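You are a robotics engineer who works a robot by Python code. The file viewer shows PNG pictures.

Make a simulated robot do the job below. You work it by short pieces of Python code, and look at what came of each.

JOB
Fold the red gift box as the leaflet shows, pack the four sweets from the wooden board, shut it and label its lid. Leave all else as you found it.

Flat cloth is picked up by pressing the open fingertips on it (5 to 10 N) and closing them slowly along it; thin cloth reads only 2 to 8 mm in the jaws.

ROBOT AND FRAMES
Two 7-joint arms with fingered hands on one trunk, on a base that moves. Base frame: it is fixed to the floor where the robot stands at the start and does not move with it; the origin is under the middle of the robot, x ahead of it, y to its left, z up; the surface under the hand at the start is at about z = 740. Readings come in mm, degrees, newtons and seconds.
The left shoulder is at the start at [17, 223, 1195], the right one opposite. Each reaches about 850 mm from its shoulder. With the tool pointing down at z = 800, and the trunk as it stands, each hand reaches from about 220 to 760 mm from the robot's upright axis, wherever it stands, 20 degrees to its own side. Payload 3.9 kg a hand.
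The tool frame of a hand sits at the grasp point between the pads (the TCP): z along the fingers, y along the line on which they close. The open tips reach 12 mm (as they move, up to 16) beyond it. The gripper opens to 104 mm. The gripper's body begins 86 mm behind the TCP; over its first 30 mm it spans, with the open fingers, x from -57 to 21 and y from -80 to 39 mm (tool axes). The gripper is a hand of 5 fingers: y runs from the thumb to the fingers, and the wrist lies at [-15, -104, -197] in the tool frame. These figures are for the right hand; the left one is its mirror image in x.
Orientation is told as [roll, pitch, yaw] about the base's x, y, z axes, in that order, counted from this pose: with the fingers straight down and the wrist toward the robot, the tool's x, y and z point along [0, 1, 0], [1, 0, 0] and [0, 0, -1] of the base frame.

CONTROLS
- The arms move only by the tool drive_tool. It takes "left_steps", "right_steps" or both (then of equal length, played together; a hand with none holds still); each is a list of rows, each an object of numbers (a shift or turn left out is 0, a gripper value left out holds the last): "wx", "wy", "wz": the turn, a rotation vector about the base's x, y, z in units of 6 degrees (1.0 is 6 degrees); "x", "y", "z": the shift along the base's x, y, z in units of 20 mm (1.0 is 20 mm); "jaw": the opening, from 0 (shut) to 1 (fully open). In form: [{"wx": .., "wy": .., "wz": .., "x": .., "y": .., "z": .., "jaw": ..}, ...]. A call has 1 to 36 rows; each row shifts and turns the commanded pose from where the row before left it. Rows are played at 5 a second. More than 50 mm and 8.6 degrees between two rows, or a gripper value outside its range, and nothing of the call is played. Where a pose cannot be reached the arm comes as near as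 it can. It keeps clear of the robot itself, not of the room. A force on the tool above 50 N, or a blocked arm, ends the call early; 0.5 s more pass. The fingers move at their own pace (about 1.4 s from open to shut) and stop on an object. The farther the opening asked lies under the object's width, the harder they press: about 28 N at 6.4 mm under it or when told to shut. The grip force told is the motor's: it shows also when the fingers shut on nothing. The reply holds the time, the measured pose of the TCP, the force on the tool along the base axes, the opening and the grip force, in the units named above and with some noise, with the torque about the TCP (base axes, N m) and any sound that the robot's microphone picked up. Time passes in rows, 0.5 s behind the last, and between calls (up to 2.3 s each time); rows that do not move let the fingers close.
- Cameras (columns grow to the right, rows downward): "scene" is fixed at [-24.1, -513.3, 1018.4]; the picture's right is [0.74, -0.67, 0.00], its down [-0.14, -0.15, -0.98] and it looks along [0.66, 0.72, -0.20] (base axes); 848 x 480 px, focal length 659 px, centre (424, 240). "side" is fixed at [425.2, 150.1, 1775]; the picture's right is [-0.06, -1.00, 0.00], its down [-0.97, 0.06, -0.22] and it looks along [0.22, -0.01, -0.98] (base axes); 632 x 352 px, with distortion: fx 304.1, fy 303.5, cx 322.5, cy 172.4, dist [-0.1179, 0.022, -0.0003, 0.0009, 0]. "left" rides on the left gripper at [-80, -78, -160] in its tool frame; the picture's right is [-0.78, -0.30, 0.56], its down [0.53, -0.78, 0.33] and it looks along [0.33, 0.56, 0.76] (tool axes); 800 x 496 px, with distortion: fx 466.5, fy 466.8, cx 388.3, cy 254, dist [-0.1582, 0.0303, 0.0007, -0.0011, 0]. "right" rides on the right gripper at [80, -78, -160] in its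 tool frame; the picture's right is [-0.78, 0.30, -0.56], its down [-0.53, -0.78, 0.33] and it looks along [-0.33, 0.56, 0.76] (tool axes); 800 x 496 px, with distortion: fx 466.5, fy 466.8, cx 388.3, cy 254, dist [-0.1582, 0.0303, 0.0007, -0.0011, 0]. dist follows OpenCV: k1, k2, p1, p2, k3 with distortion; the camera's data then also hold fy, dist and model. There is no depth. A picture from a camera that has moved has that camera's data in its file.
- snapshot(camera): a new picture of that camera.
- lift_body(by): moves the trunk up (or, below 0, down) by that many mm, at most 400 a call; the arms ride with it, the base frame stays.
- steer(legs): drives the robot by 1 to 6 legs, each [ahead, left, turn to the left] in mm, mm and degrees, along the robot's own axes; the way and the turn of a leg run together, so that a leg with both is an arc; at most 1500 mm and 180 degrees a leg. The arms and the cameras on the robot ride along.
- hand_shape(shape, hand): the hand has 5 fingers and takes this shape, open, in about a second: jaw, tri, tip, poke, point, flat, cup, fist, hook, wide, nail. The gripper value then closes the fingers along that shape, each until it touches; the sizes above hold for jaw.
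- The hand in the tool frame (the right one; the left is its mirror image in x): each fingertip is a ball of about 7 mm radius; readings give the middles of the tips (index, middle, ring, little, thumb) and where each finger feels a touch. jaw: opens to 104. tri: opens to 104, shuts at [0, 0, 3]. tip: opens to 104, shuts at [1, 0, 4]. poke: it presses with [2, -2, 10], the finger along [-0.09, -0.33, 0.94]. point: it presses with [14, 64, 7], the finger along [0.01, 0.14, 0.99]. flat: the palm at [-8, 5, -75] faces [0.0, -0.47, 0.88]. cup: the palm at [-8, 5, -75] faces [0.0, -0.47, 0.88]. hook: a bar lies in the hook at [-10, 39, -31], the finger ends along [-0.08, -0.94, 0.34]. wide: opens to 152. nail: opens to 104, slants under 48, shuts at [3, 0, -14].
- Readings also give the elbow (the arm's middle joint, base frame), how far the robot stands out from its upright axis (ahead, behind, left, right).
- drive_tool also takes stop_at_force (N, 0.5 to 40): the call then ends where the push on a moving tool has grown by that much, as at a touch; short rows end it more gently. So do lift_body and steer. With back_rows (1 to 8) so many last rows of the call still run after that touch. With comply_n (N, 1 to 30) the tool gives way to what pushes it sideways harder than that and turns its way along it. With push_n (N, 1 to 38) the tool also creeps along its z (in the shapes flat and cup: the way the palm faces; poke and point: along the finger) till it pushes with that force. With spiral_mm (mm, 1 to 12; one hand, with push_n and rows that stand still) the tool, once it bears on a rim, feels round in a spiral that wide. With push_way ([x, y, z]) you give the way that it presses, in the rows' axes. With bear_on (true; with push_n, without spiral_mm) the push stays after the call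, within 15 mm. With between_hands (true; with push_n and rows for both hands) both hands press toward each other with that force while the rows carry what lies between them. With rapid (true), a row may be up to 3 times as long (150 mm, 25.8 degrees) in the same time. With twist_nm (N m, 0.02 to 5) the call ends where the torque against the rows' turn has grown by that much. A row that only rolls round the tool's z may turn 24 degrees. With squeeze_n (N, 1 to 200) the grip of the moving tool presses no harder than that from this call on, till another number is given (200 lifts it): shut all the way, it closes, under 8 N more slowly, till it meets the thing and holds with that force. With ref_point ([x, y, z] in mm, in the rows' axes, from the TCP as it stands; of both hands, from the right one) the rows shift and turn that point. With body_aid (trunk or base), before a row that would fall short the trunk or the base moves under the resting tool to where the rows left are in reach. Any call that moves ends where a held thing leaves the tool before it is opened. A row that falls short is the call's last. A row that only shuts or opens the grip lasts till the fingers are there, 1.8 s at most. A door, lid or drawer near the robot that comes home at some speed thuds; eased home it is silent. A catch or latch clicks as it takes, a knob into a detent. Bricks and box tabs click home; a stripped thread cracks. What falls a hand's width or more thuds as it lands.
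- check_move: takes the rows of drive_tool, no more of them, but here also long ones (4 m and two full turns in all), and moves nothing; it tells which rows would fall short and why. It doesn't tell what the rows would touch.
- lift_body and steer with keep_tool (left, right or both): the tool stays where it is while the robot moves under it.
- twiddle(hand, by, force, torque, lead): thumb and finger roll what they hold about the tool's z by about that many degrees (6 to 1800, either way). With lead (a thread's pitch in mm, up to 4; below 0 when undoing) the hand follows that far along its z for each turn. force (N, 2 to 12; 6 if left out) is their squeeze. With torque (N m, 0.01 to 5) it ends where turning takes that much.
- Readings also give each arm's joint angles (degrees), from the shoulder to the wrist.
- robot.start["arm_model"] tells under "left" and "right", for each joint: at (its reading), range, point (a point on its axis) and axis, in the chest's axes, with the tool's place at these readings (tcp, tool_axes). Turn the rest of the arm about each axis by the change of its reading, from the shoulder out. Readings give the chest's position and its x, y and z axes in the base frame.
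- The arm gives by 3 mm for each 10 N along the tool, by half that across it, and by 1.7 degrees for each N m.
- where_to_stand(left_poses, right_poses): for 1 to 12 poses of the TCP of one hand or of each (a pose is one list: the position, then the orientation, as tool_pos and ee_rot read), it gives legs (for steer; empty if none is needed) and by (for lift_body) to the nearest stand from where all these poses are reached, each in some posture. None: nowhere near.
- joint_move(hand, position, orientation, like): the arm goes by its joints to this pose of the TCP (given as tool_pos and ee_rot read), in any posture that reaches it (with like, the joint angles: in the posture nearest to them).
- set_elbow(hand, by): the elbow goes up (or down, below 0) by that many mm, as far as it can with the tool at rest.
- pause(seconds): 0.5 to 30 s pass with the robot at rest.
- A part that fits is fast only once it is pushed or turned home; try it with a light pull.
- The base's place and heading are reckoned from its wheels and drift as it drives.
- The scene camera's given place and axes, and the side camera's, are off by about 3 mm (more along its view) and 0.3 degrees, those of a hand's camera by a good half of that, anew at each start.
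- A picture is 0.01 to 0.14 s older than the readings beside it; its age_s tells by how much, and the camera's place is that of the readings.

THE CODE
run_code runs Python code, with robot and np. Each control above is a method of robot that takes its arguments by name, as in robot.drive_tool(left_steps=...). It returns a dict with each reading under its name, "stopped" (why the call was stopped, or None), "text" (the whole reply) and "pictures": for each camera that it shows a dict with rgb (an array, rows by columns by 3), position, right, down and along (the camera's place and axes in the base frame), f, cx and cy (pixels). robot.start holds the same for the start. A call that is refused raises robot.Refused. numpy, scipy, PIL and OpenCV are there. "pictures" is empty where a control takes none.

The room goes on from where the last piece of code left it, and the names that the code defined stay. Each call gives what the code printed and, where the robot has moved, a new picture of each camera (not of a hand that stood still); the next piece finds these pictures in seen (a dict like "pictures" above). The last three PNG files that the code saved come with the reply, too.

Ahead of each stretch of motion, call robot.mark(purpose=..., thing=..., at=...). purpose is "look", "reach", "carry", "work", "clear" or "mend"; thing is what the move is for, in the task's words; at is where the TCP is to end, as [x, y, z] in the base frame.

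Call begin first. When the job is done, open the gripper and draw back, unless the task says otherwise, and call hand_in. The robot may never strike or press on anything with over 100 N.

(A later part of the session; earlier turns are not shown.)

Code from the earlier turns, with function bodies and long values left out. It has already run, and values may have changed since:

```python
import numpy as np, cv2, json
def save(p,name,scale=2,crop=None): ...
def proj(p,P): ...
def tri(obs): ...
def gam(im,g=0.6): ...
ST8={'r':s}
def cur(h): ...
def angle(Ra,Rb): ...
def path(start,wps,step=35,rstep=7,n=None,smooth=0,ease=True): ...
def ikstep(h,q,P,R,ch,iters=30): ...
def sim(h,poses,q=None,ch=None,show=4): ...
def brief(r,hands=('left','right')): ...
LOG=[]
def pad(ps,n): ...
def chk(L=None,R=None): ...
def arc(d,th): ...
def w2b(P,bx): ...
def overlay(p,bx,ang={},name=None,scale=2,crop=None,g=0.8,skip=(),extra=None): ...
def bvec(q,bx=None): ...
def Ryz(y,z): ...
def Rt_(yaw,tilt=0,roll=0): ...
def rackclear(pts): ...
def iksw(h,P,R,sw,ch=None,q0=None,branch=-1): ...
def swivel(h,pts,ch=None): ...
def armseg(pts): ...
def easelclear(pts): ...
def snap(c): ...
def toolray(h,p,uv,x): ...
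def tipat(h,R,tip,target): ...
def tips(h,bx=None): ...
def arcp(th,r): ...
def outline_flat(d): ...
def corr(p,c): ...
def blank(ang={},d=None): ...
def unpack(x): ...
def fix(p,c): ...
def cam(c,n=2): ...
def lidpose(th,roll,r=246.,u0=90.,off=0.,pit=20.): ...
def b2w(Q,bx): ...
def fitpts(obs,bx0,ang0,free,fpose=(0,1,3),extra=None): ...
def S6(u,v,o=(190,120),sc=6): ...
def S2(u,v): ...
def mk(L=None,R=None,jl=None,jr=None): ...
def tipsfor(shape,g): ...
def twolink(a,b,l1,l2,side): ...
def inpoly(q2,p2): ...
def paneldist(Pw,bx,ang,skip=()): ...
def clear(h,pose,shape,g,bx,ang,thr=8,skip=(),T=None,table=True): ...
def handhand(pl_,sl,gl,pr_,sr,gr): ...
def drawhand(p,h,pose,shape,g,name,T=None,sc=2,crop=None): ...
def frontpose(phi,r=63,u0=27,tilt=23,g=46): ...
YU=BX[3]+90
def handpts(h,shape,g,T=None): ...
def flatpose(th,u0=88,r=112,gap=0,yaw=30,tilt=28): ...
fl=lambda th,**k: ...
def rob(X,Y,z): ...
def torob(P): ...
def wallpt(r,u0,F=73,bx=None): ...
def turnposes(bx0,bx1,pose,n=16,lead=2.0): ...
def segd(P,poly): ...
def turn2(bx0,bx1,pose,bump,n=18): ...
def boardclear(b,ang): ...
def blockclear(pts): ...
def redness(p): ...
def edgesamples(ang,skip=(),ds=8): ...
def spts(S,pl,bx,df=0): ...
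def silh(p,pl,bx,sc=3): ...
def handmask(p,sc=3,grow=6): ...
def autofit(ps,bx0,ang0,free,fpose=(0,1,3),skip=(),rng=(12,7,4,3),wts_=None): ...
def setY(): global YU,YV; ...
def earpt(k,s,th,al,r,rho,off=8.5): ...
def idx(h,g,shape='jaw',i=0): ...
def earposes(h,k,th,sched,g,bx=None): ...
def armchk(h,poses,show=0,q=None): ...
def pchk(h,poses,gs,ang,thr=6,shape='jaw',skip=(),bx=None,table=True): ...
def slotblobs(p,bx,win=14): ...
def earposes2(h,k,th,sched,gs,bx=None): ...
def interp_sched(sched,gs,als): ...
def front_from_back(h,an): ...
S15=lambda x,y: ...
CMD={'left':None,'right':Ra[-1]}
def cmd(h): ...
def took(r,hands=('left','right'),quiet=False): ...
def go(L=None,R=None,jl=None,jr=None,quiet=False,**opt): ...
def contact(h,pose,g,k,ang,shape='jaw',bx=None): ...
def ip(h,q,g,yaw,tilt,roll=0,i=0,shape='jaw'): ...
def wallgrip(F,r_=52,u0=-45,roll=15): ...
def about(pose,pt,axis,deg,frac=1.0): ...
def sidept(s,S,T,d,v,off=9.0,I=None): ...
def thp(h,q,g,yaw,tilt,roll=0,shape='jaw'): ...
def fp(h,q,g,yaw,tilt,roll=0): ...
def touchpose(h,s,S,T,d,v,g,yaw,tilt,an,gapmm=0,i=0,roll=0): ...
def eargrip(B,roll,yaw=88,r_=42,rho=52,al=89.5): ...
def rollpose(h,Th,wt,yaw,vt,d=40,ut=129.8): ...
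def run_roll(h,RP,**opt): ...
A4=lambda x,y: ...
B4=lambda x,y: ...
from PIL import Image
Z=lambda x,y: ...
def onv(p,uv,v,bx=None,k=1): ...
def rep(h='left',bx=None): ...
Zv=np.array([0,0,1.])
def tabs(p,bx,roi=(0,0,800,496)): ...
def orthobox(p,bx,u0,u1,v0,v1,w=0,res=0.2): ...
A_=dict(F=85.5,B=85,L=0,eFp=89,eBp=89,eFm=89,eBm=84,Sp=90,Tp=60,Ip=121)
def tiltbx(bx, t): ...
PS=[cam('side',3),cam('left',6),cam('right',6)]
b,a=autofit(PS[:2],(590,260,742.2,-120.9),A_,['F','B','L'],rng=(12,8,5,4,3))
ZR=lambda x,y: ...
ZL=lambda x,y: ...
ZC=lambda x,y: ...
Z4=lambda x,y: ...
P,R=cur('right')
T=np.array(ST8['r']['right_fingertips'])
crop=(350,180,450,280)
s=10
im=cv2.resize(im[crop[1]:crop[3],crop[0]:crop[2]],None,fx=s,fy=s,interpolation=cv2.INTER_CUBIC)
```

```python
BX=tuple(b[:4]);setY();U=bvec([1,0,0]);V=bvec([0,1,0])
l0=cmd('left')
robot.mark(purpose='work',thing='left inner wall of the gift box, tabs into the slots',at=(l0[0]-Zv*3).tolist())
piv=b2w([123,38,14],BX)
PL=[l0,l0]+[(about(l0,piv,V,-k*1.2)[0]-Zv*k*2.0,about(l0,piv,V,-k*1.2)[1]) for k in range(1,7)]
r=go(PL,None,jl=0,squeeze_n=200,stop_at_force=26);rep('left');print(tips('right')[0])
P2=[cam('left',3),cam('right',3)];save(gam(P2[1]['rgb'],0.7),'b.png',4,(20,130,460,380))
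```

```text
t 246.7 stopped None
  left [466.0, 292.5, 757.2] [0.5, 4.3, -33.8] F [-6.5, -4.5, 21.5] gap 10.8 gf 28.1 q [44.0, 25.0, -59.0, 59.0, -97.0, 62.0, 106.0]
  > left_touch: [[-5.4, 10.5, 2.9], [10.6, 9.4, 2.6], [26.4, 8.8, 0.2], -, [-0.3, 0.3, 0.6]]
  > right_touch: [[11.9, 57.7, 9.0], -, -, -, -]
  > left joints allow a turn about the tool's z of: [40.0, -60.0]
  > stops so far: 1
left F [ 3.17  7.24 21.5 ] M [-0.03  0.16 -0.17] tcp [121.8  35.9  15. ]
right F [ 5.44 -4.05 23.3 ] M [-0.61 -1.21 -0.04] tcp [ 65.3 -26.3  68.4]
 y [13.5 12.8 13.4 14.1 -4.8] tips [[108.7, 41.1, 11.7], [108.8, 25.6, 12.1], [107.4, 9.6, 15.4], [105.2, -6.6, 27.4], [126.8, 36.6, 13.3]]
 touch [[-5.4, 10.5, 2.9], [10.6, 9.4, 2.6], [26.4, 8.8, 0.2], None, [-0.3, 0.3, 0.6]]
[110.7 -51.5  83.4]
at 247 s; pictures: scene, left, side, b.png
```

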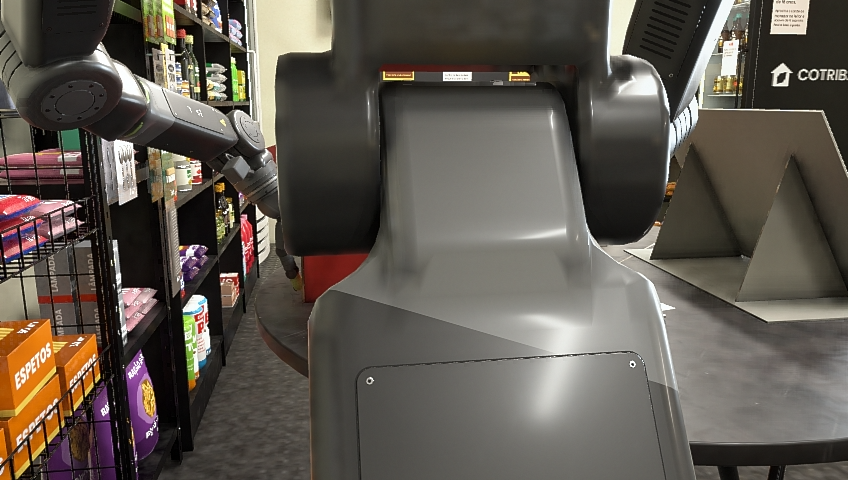

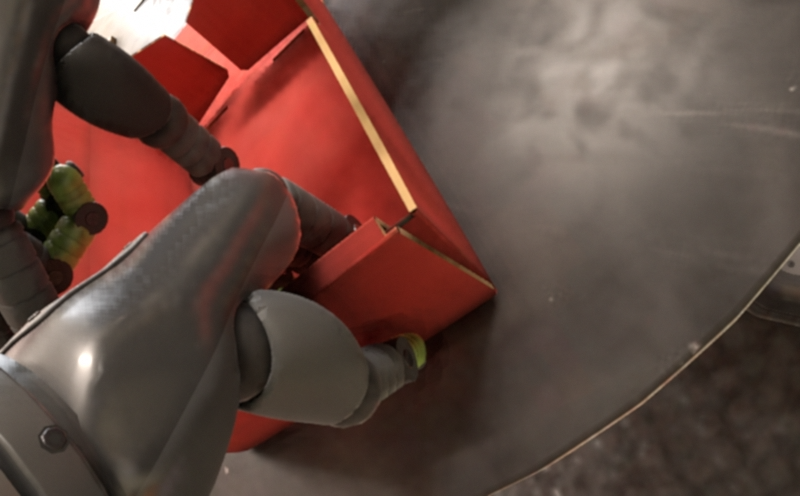

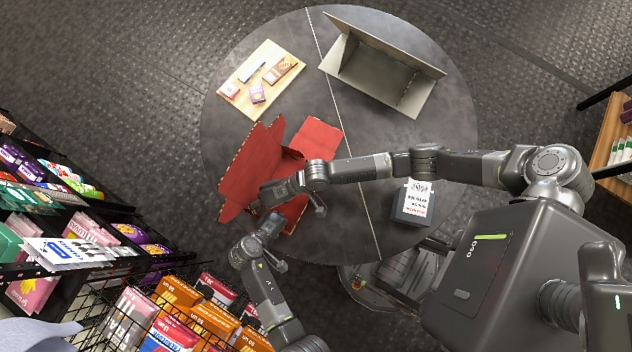

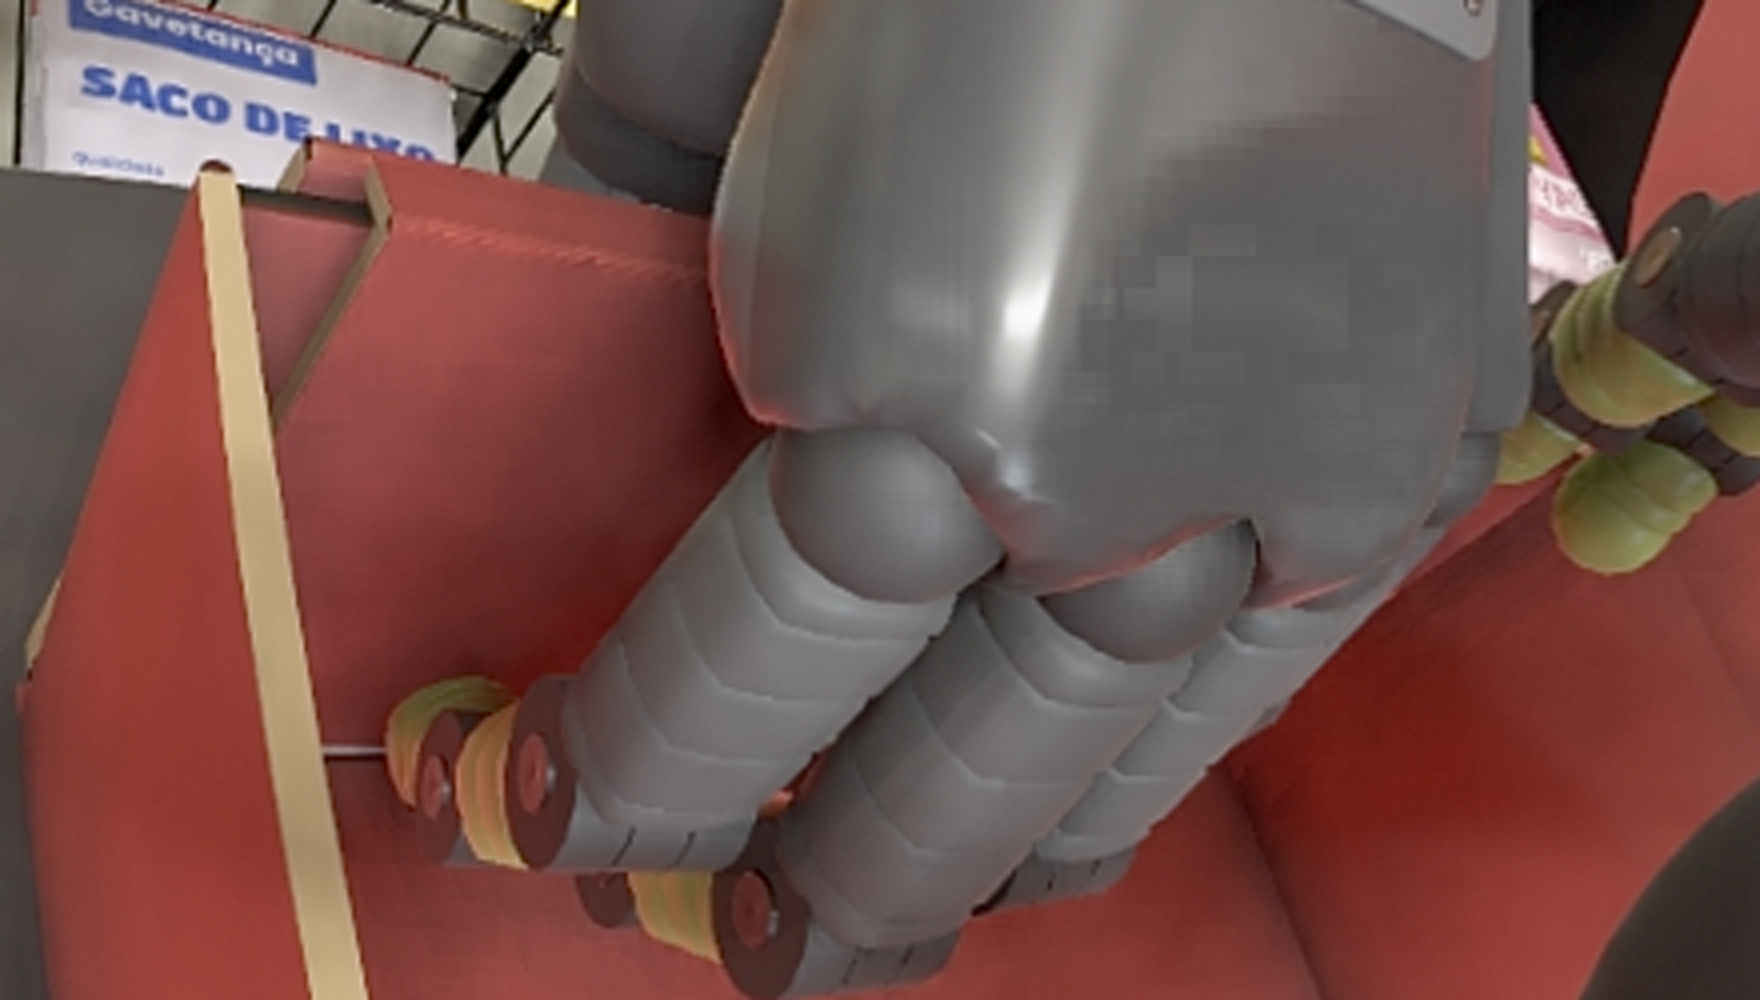

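```python
s_=robot.snapshot(camera='right');print(s_.keys(),s_.get('text'))
PSp=PS;PS=[cam('side',3),cam('left',6),cam('right',6)]
f=lambda p,c,s=12:cv2.resize(gam(p['rgb'],0.7)[c[1]:c[3],c[0]:c[2]],None,fx=s,fy=s,interpolation=cv2.INTER_CUBIC)
Image.fromarray(np.hstack([f(PSp[2],(65,155,130,200)),f(PS[2],(65,155,130,200))])).save('a.png')
save(gam(PS[1]['rgb'],0.7),'b.png',20,(360,200,430,250))
Image.fromarray(np.hstack([f(PSp[2],(85,300,130,335),16),f(PS[2],(85,300,130,335),16)])).save('c.png')
print(PSp[2]['rgb'][310:326,102:106].mean(1).round().tolist());print(PS[2]['rgb'][310:326,106:110].mean(1).round().tolist())
```

```text
dict_keys(['stopped', 'text', 'taken', 'pictures']) taken
[[69.0, 21.0, 19.0], [69.0, 21.0, 19.0], [68.0, 20.0, 18.0], [68.0, 20.0, 19.0], [66.0, 20.0, 18.0], [60.0, 19.0, 18.0], [83.0, 50.0, 48.0], [114.0, 87.0, 86.0], [64.0, 40.0, 39.0], [26.0, 2.0, 1.0], [46.0, 16.0, 14.0], [60.0, 24.0, 22.0], [62.0, 22.0, 20.0], [64.0, 22.0, 20.0], [64.0, 22.0, 20.0], [66.0, 22.0, 20.0]]
[[65.0, 19.0, 18.0], [66.0, 20.0, 18.0], [66.0, 20.0, 19.0], [66.0, 20.0, 19.0], [65.0, 21.0, 19.0], [60.0, 20.0, 18.0], [76.0, 45.0, 44.0], [112.0, 88.0, 87.0], [62.0, 42.0, 40.0], [24.0, 2.0, 0.0], [42.0, 14.0, 12.0], [58.0, 23.0, 20.0], [59.0, 21.0, 18.0], [60.0, 20.0, 18.0], [61.0, 20.0, 18.0], [62.0, 21.0, 18.0]]
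at 247 s; pictures: a.png, b.png, c.png
```

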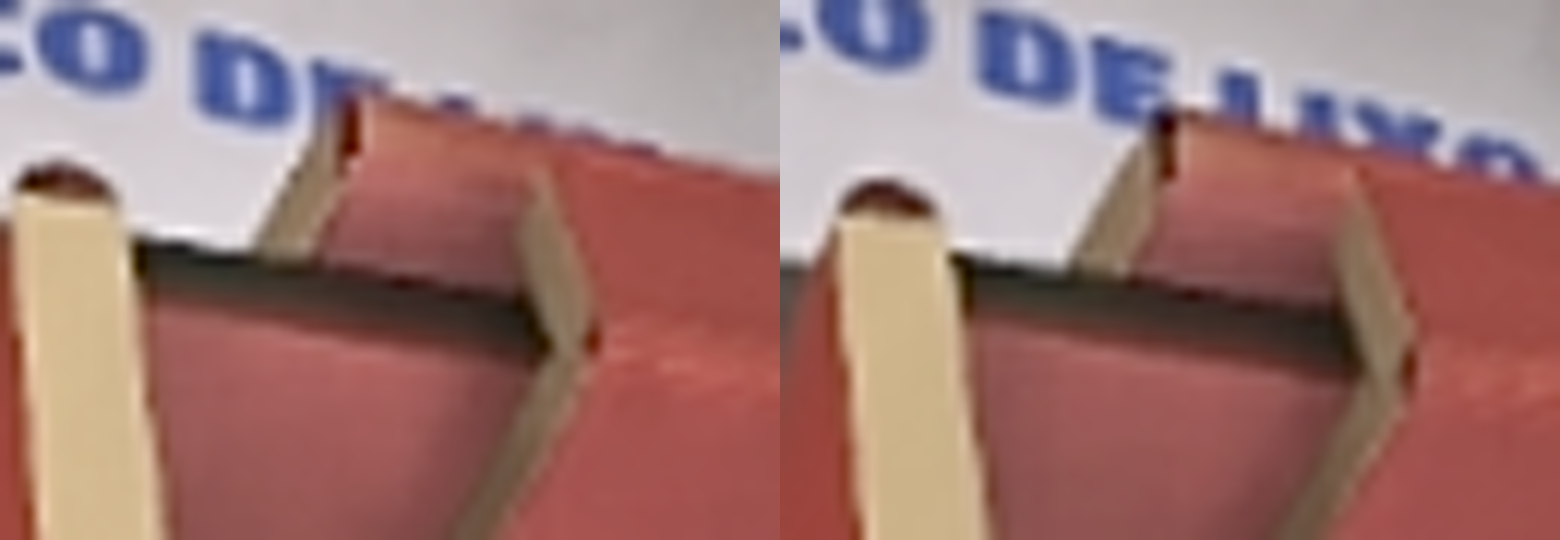

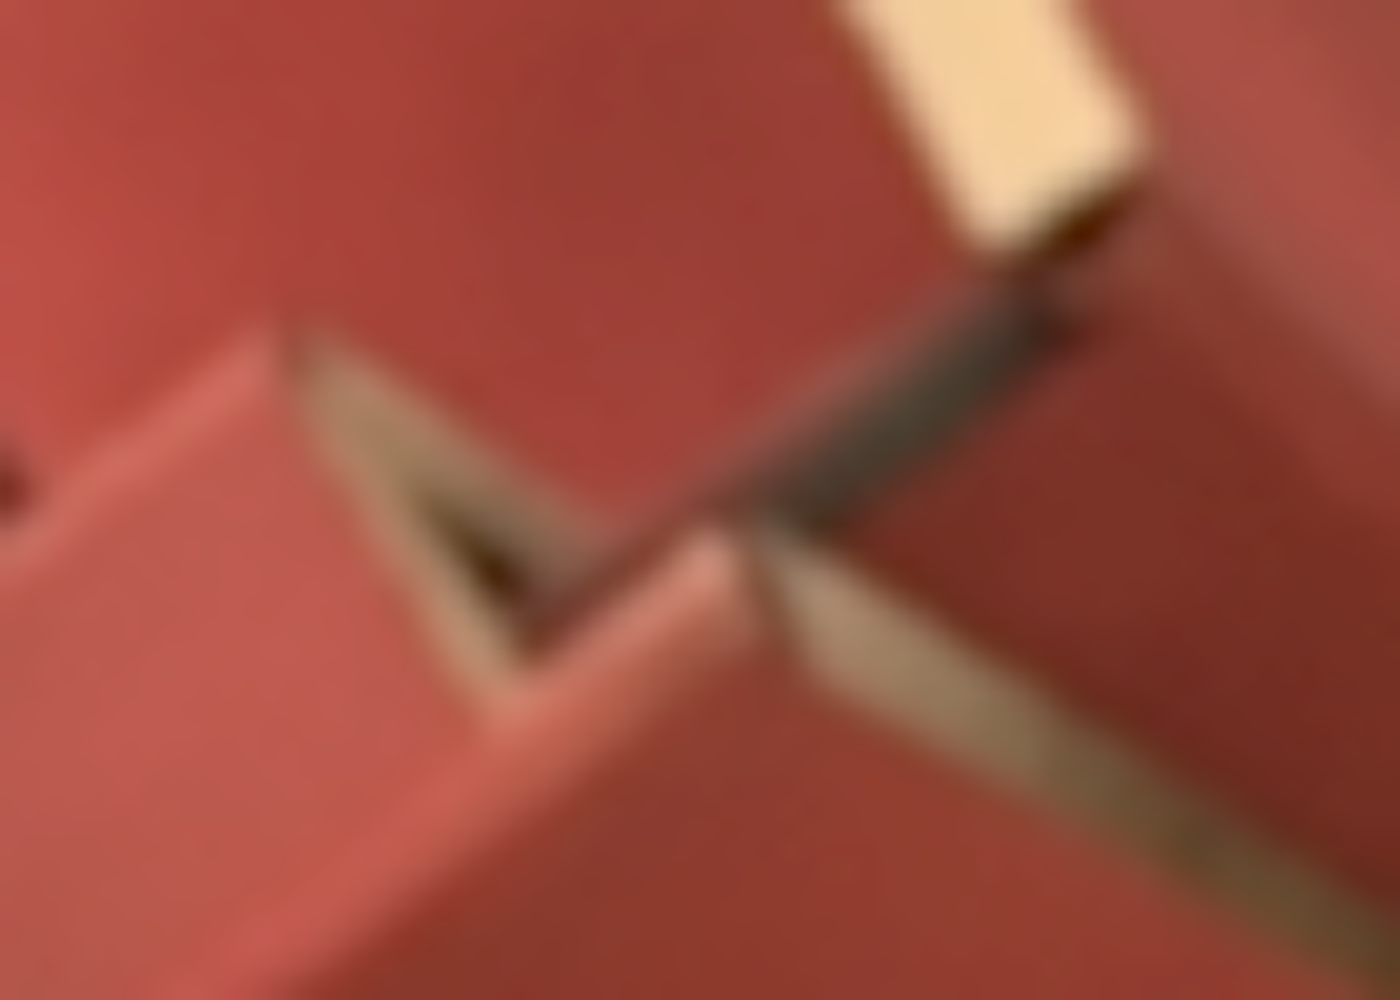

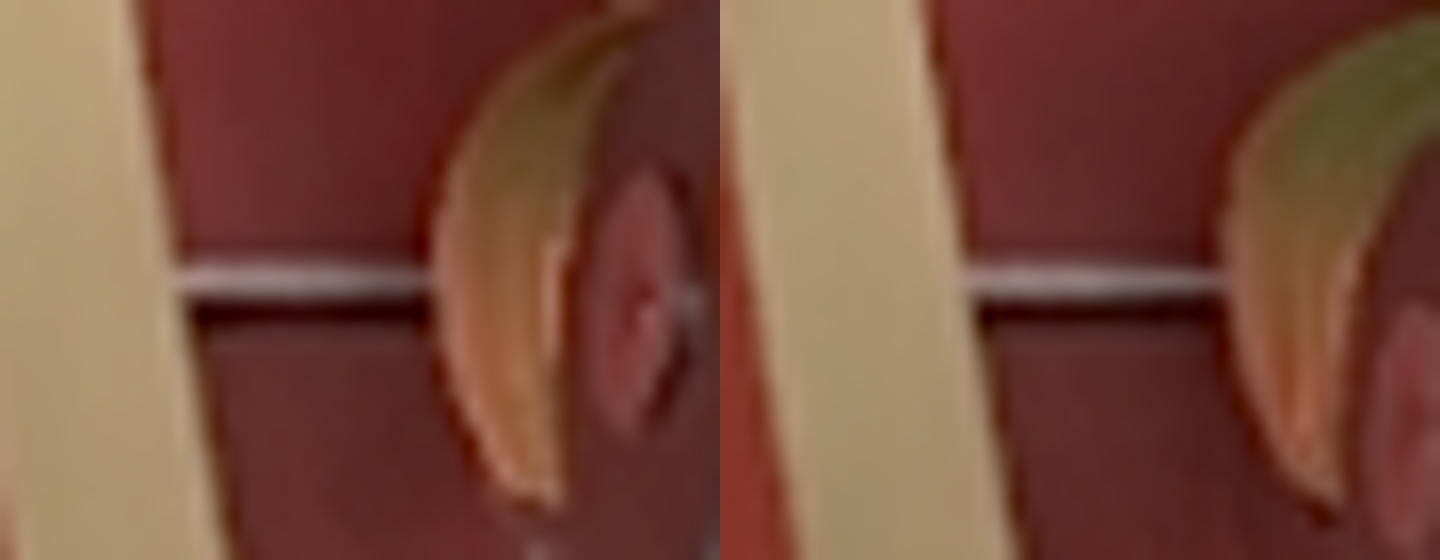

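```python
r0=cmd('right');PR=[(r0[0]-Zv*k*2.2+U*k*0.3-V*k*0.3,r0[1]) for k in range(1,7)]
robot.mark(purpose='work',thing='top of the left wall of the gift box',at=(cur('right')[0]-Zv*2).tolist())
r=go(None,PR,stop_at_force=12);rep('right')
PSp=PS;PS=[cam('side',3),cam('left',6),cam('right',6)]
save(gam(PS[2]['rgb'],0.7),'a.png',4,(20,130,460,380))
Image.fromarray(np.hstack([f(PSp[1],(360,200,425,250)),f(PS[1],(360,200,425,250))])).save('b.png')
```

```text
t 248.3 stopped stopped in row 5 (right hand): the force on the tool changed by as much as was asked; the commanded pose now lies on the row's line, as far along as the tool got
  right [548.6, 319.6, 805.8] [-6.4, -22.7, 111.3] F [-1.2, -0.6, 0.9] gap 73.3 gf 0.0 q [31.0, 5.0, -45.0, 65.0, 46.0, -27.0, -32.0]
  > left_touch: [[-4.9, 9.2, 4.1], [10.3, 9.7, 2.5], [27.1, 8.2, -0.7], -, [-1.2, -0.3, 0.6]]
  > right joints allow a turn about the tool's z of: [20.0, -70.0]
  > stops so far: 1
  > stopped in row 5 (right hand): the force on the tool changed by as much as was asked; the commanded pose now lies on the row's line, as far along as the tool got
left F [-0.67 -0.06  4.3 ] M [-0.02  0.08 -0.07] tcp [120.7  29.9  15.8]
right F [0.71 1.14 0.9 ] M [ 0.02  0.   -0.01] tcp [ 65.7 -30.5  63.6]
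 y [ 30.6  51.1  -6.3  -7.8 -52.7] tips [[96.0, -41.7, 68.9], [98.9, -66.7, 80.6], [32.2, -27.9, 115.0], [22.1, -34.3, 121.2], [27.8, -2.4, 39.9]]
 touch None
at 248 s; pictures: scene, right, left, side, a.png, b.png
```

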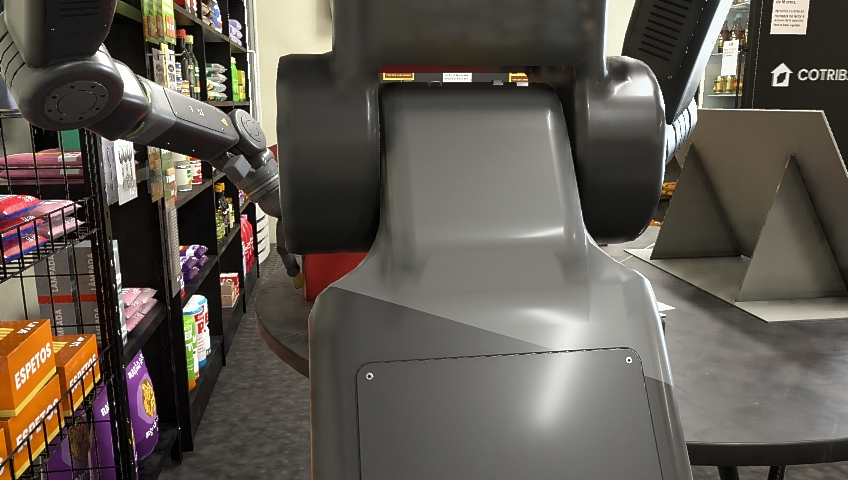

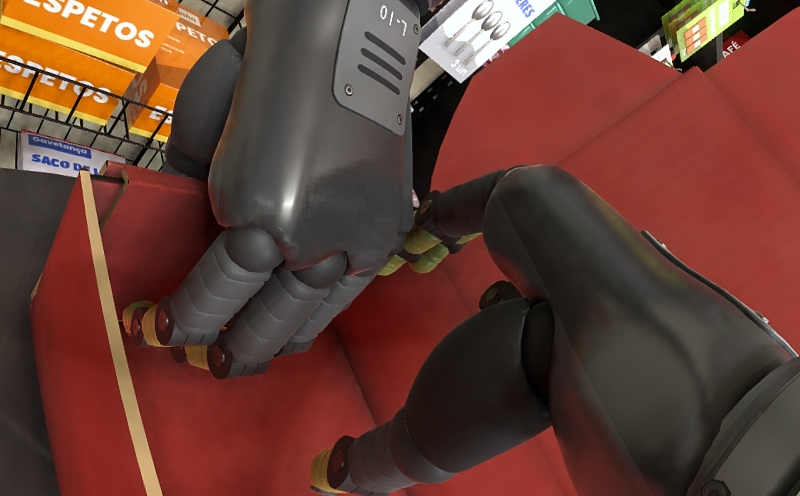

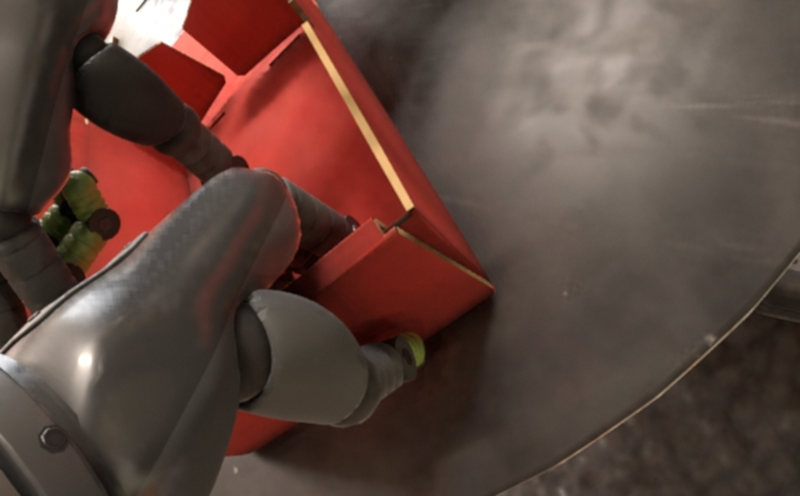

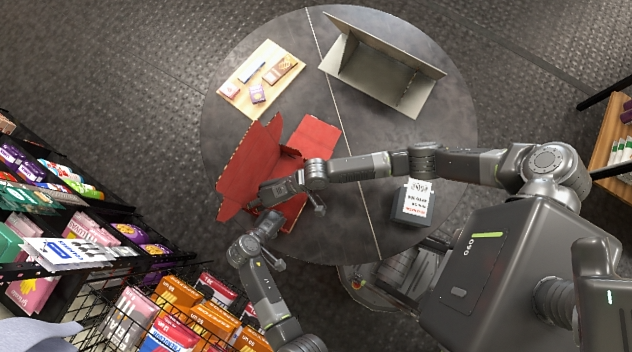

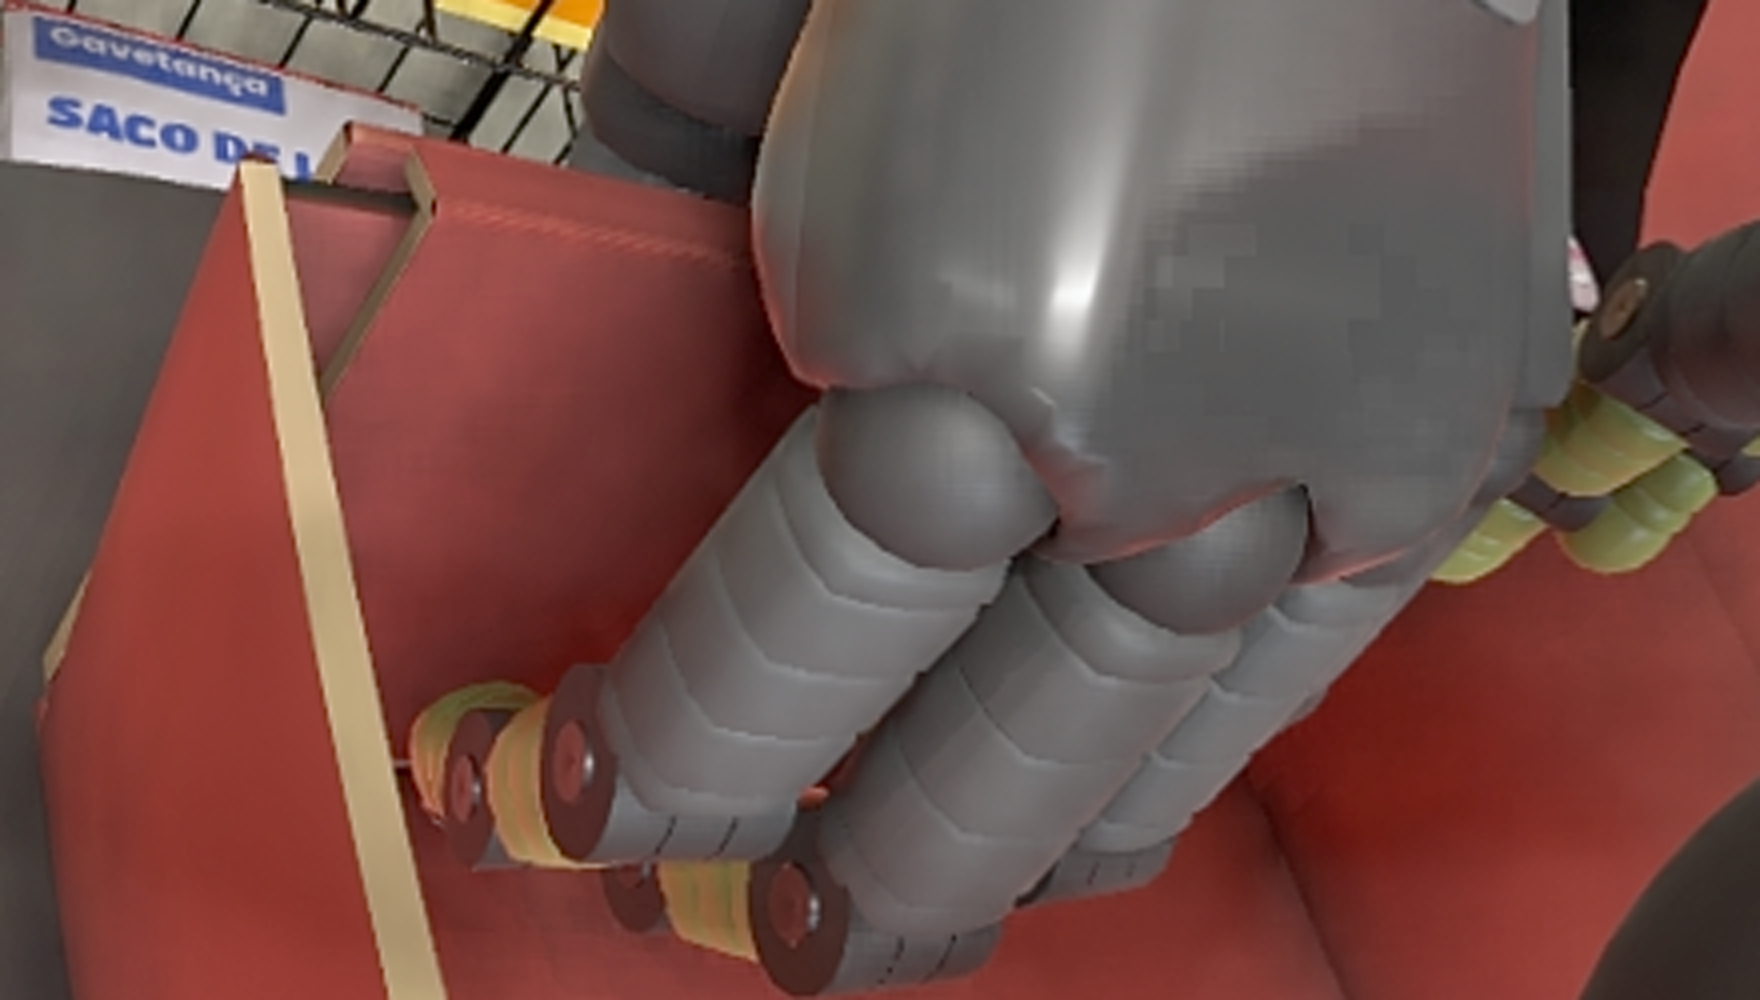

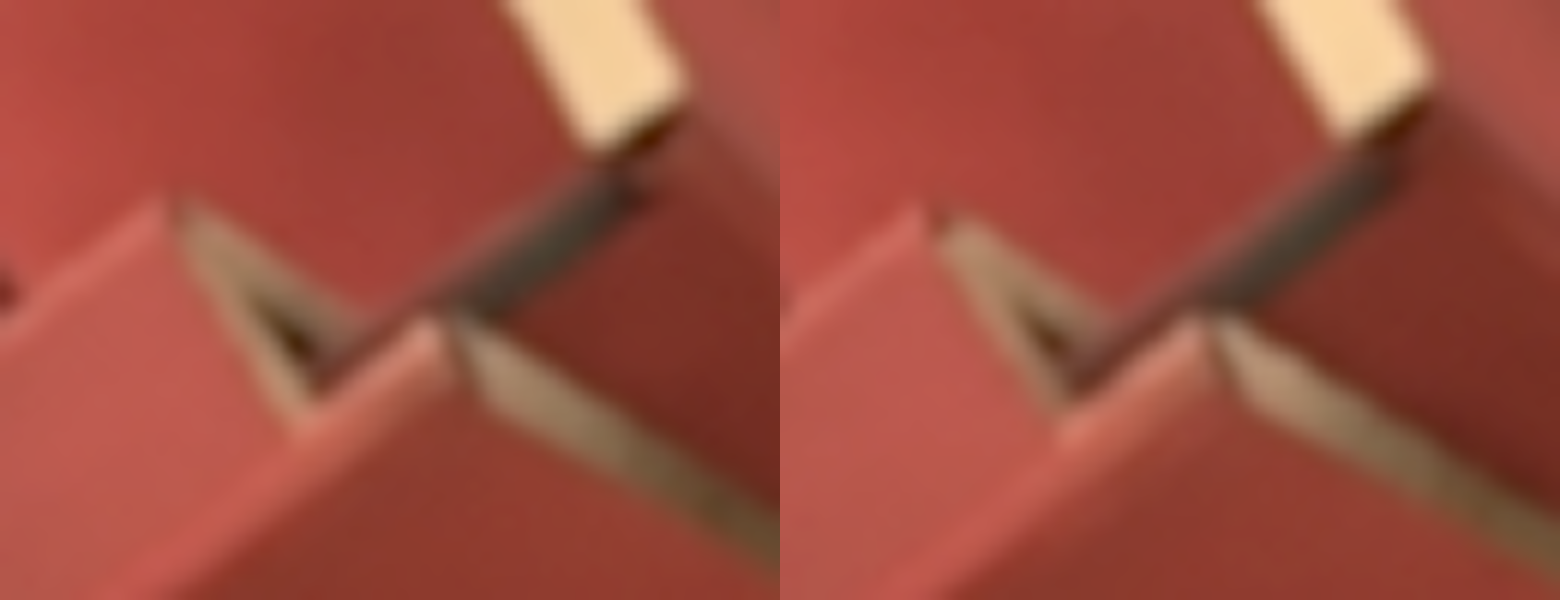

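```python
b,a=autofit(PS[:2],(BX[0]-6*V[0],BX[1]-6*V[1],742.2,BX[3]),A_,['F','B','L'],rng=(12,8,5,4,3))
save(gam(PS[2]['rgb'],0.7),'a.png',20,(75,150,145,200))
save(gam(PS[1]['rgb'],0.7),'b.png',20,(360,200,430,250))
```

```text
pose [ 593.2  264.8  742.2 -121.     0.     0. ] {'F': 98.1, 'B': 84.6, 'L': 0.4} sd [0.3 0.2 0.1 3.6 0.8 1.2] n [236, 80] med 0.56
at 248 s; pictures: a.png, b.png
```

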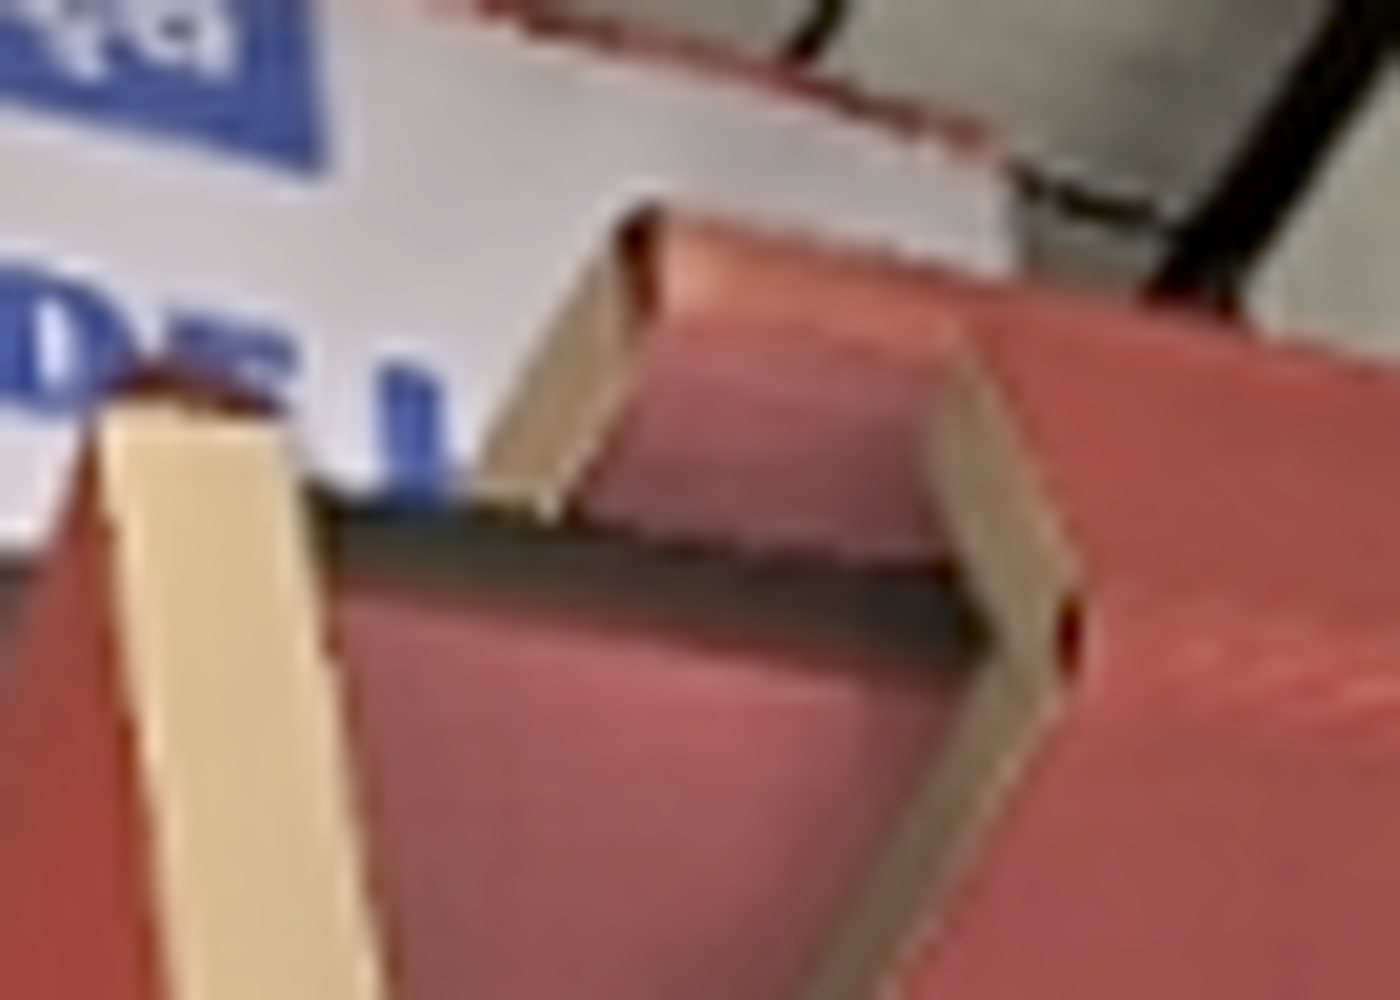

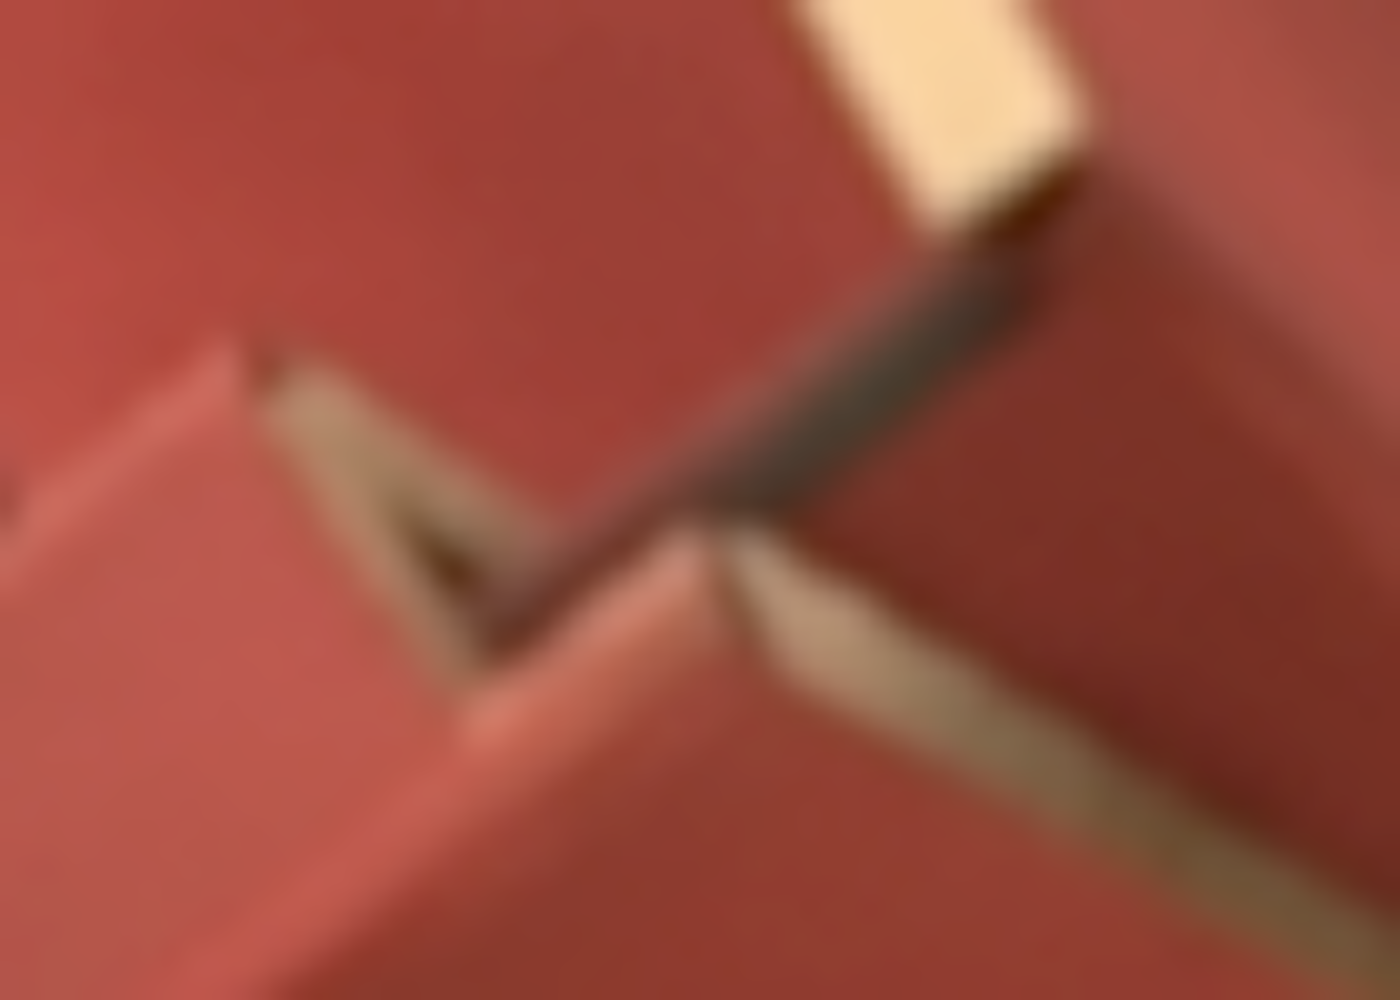

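```python
ZR=lambda x,y:np.array([75+(x+.5)/20-.5,150+(y+.5)/20-.5]);ZL=lambda x,y:np.array([360+(x+.5)/20-.5,200+(y+.5)/20-.5])
Xs={}
for nm,pr,pl_ in [('Stop',(628,268),(730,570)),('strip out',(945,375),(500,690)),('strip in',(1040,630),(285,385)),('Fcorner',(185,410),(1010,190))]:
    X,e=tri([(PS[2],ZR(*pr)),(PS[1],ZL(*pl_))]);Xs[nm]=w2b(X,b);print(nm,w2b(X,b).round(1),np.round(e,1))
# bottom corner of the outer wall, both cameras
X,e=tri([(PS[2],np.array([20+42/4,130+712/4])),(PS[1],np.array([493.5,289.5]))]);print('corner',w2b(X,b).round(1),e)
save(gam(PS[2]['rgb'],0.7),'a.png',12,(15,280,135,340));save(gam(PS[1]['rgb'],0.7),'b.png',20,(465,265,515,305))
```

```text
Stop [119.7  79.2  76.9] [0.1 0.1]
strip out [118.8  75.1  76.9] [0.4 0.4]
strip in [113.2  74.9  78.1] [0.1 0.1]
Fcorner [116.7  85.1  75.7] [0.1 0.1]
corner [119.4  77.5  -3.1] [0.32607611741474574, 0.3260761174147132]
at 248 s; pictures: a.png, b.png
```

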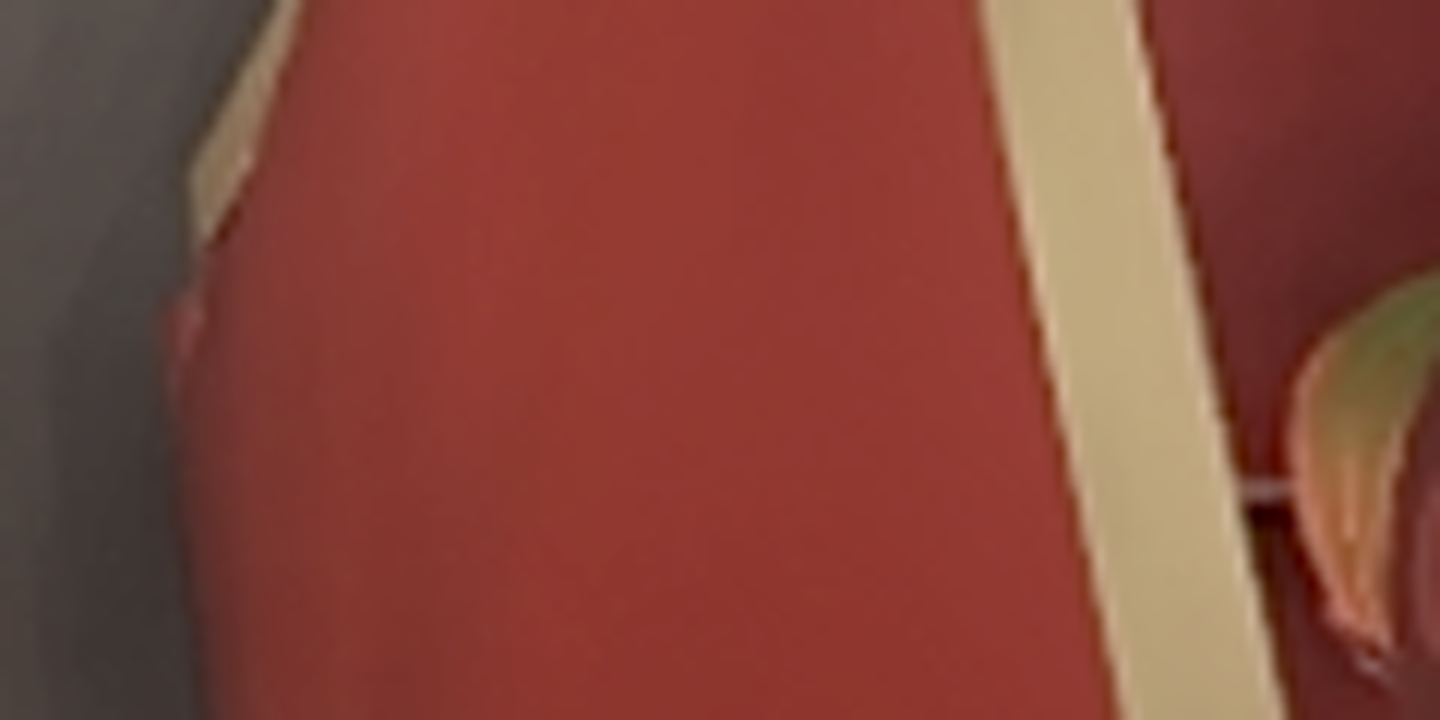

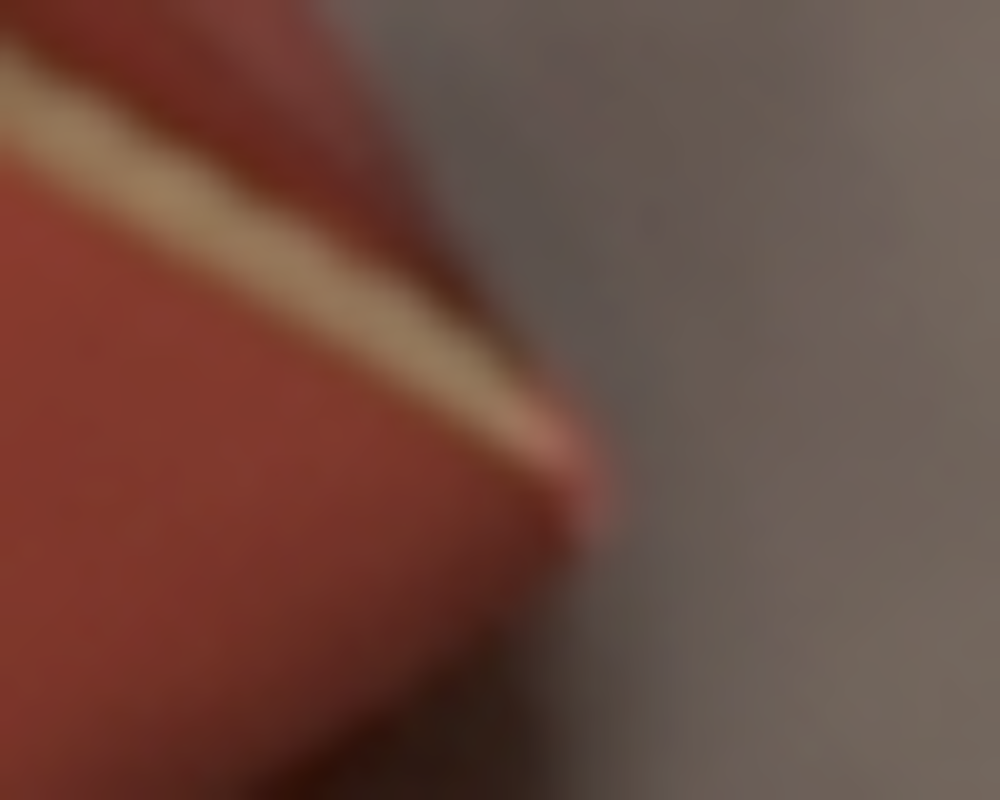

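```python
BX=(593.2+2*U[0]*-1,264.8+2*U[1]*-1,742.2,-121.0);setY();U=bvec([1,0,0]);V=bvec([0,1,0])
CMD['right']=None;CMD['left']=None
r0=cmd('right');r1=(r0[0]-U*50+Zv*18+V*2,r0[1]);l0=cmd('left');l1=(l0[0]+Zv*3-U*3,Rt_(YU,0,0))
robot.mark(purpose='clear',thing='left wall of the gift box, test that the tabs hold',at=r1[0].tolist())
PR=path(r0,[r1],n=5)+[r1]*1
r=go(path(l0,[l1],n=3)+[l1]*3,PR,jl=[0,0,14/104,22/104,28/104,28/104],jr=[None,None,70/104,70/104,70/104,70/104]);rep('left')
PSp=PS;PS=[cam('side',3),cam('left',6),cam('right',6)]
save(gam(PS[2]['rgb'],0.7),'a.png',4,(20,130,460,400))
```

```text
t 250.8 stopped None
  left [469.6, 292.7, 758.1] [-0.4, 0.3, -30.5] F [-0.1, -0.1, 0.1] gap 30.0 gf 0.0 q [42.0, 26.0, -57.0, 60.0, -94.0, 61.0, 106.0]
  right [590.3, 291.5, 825.0] [-6.7, -22.6, 111.4] F [-0.2, 0.1, 0.6] gap 71.8 gf 0.1 q [30.0, 12.0, -44.0, 73.0, 50.0, -31.0, -32.0]
  > left joints allow a turn about the tool's z of: [50.0, -60.0]
  > right joints allow a turn about the tool's z of: [30.0, -90.0]
  > stops so far: 1
left F [0.03 0.14 0.1 ] M [-0.01  0.   -0.02] tcp [122.3  39.7  15.9]
right F [0.22 0.02 0.6 ] M [-0.03 -0.02  0.  ] tcp [ 18.2 -21.4  82.8]
 y [ 20.7  22.1  21.8  23.5 -22.7] tips [[101.6, 46.3, 12.1], [100.3, 28.0, 13.0], [100.7, 12.4, 16.4], [99.1, -3.9, 28.8], [145.0, 40.1, 13.2]]
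 touch None
at 251 s; pictures: scene, right, left, side, a.png
```

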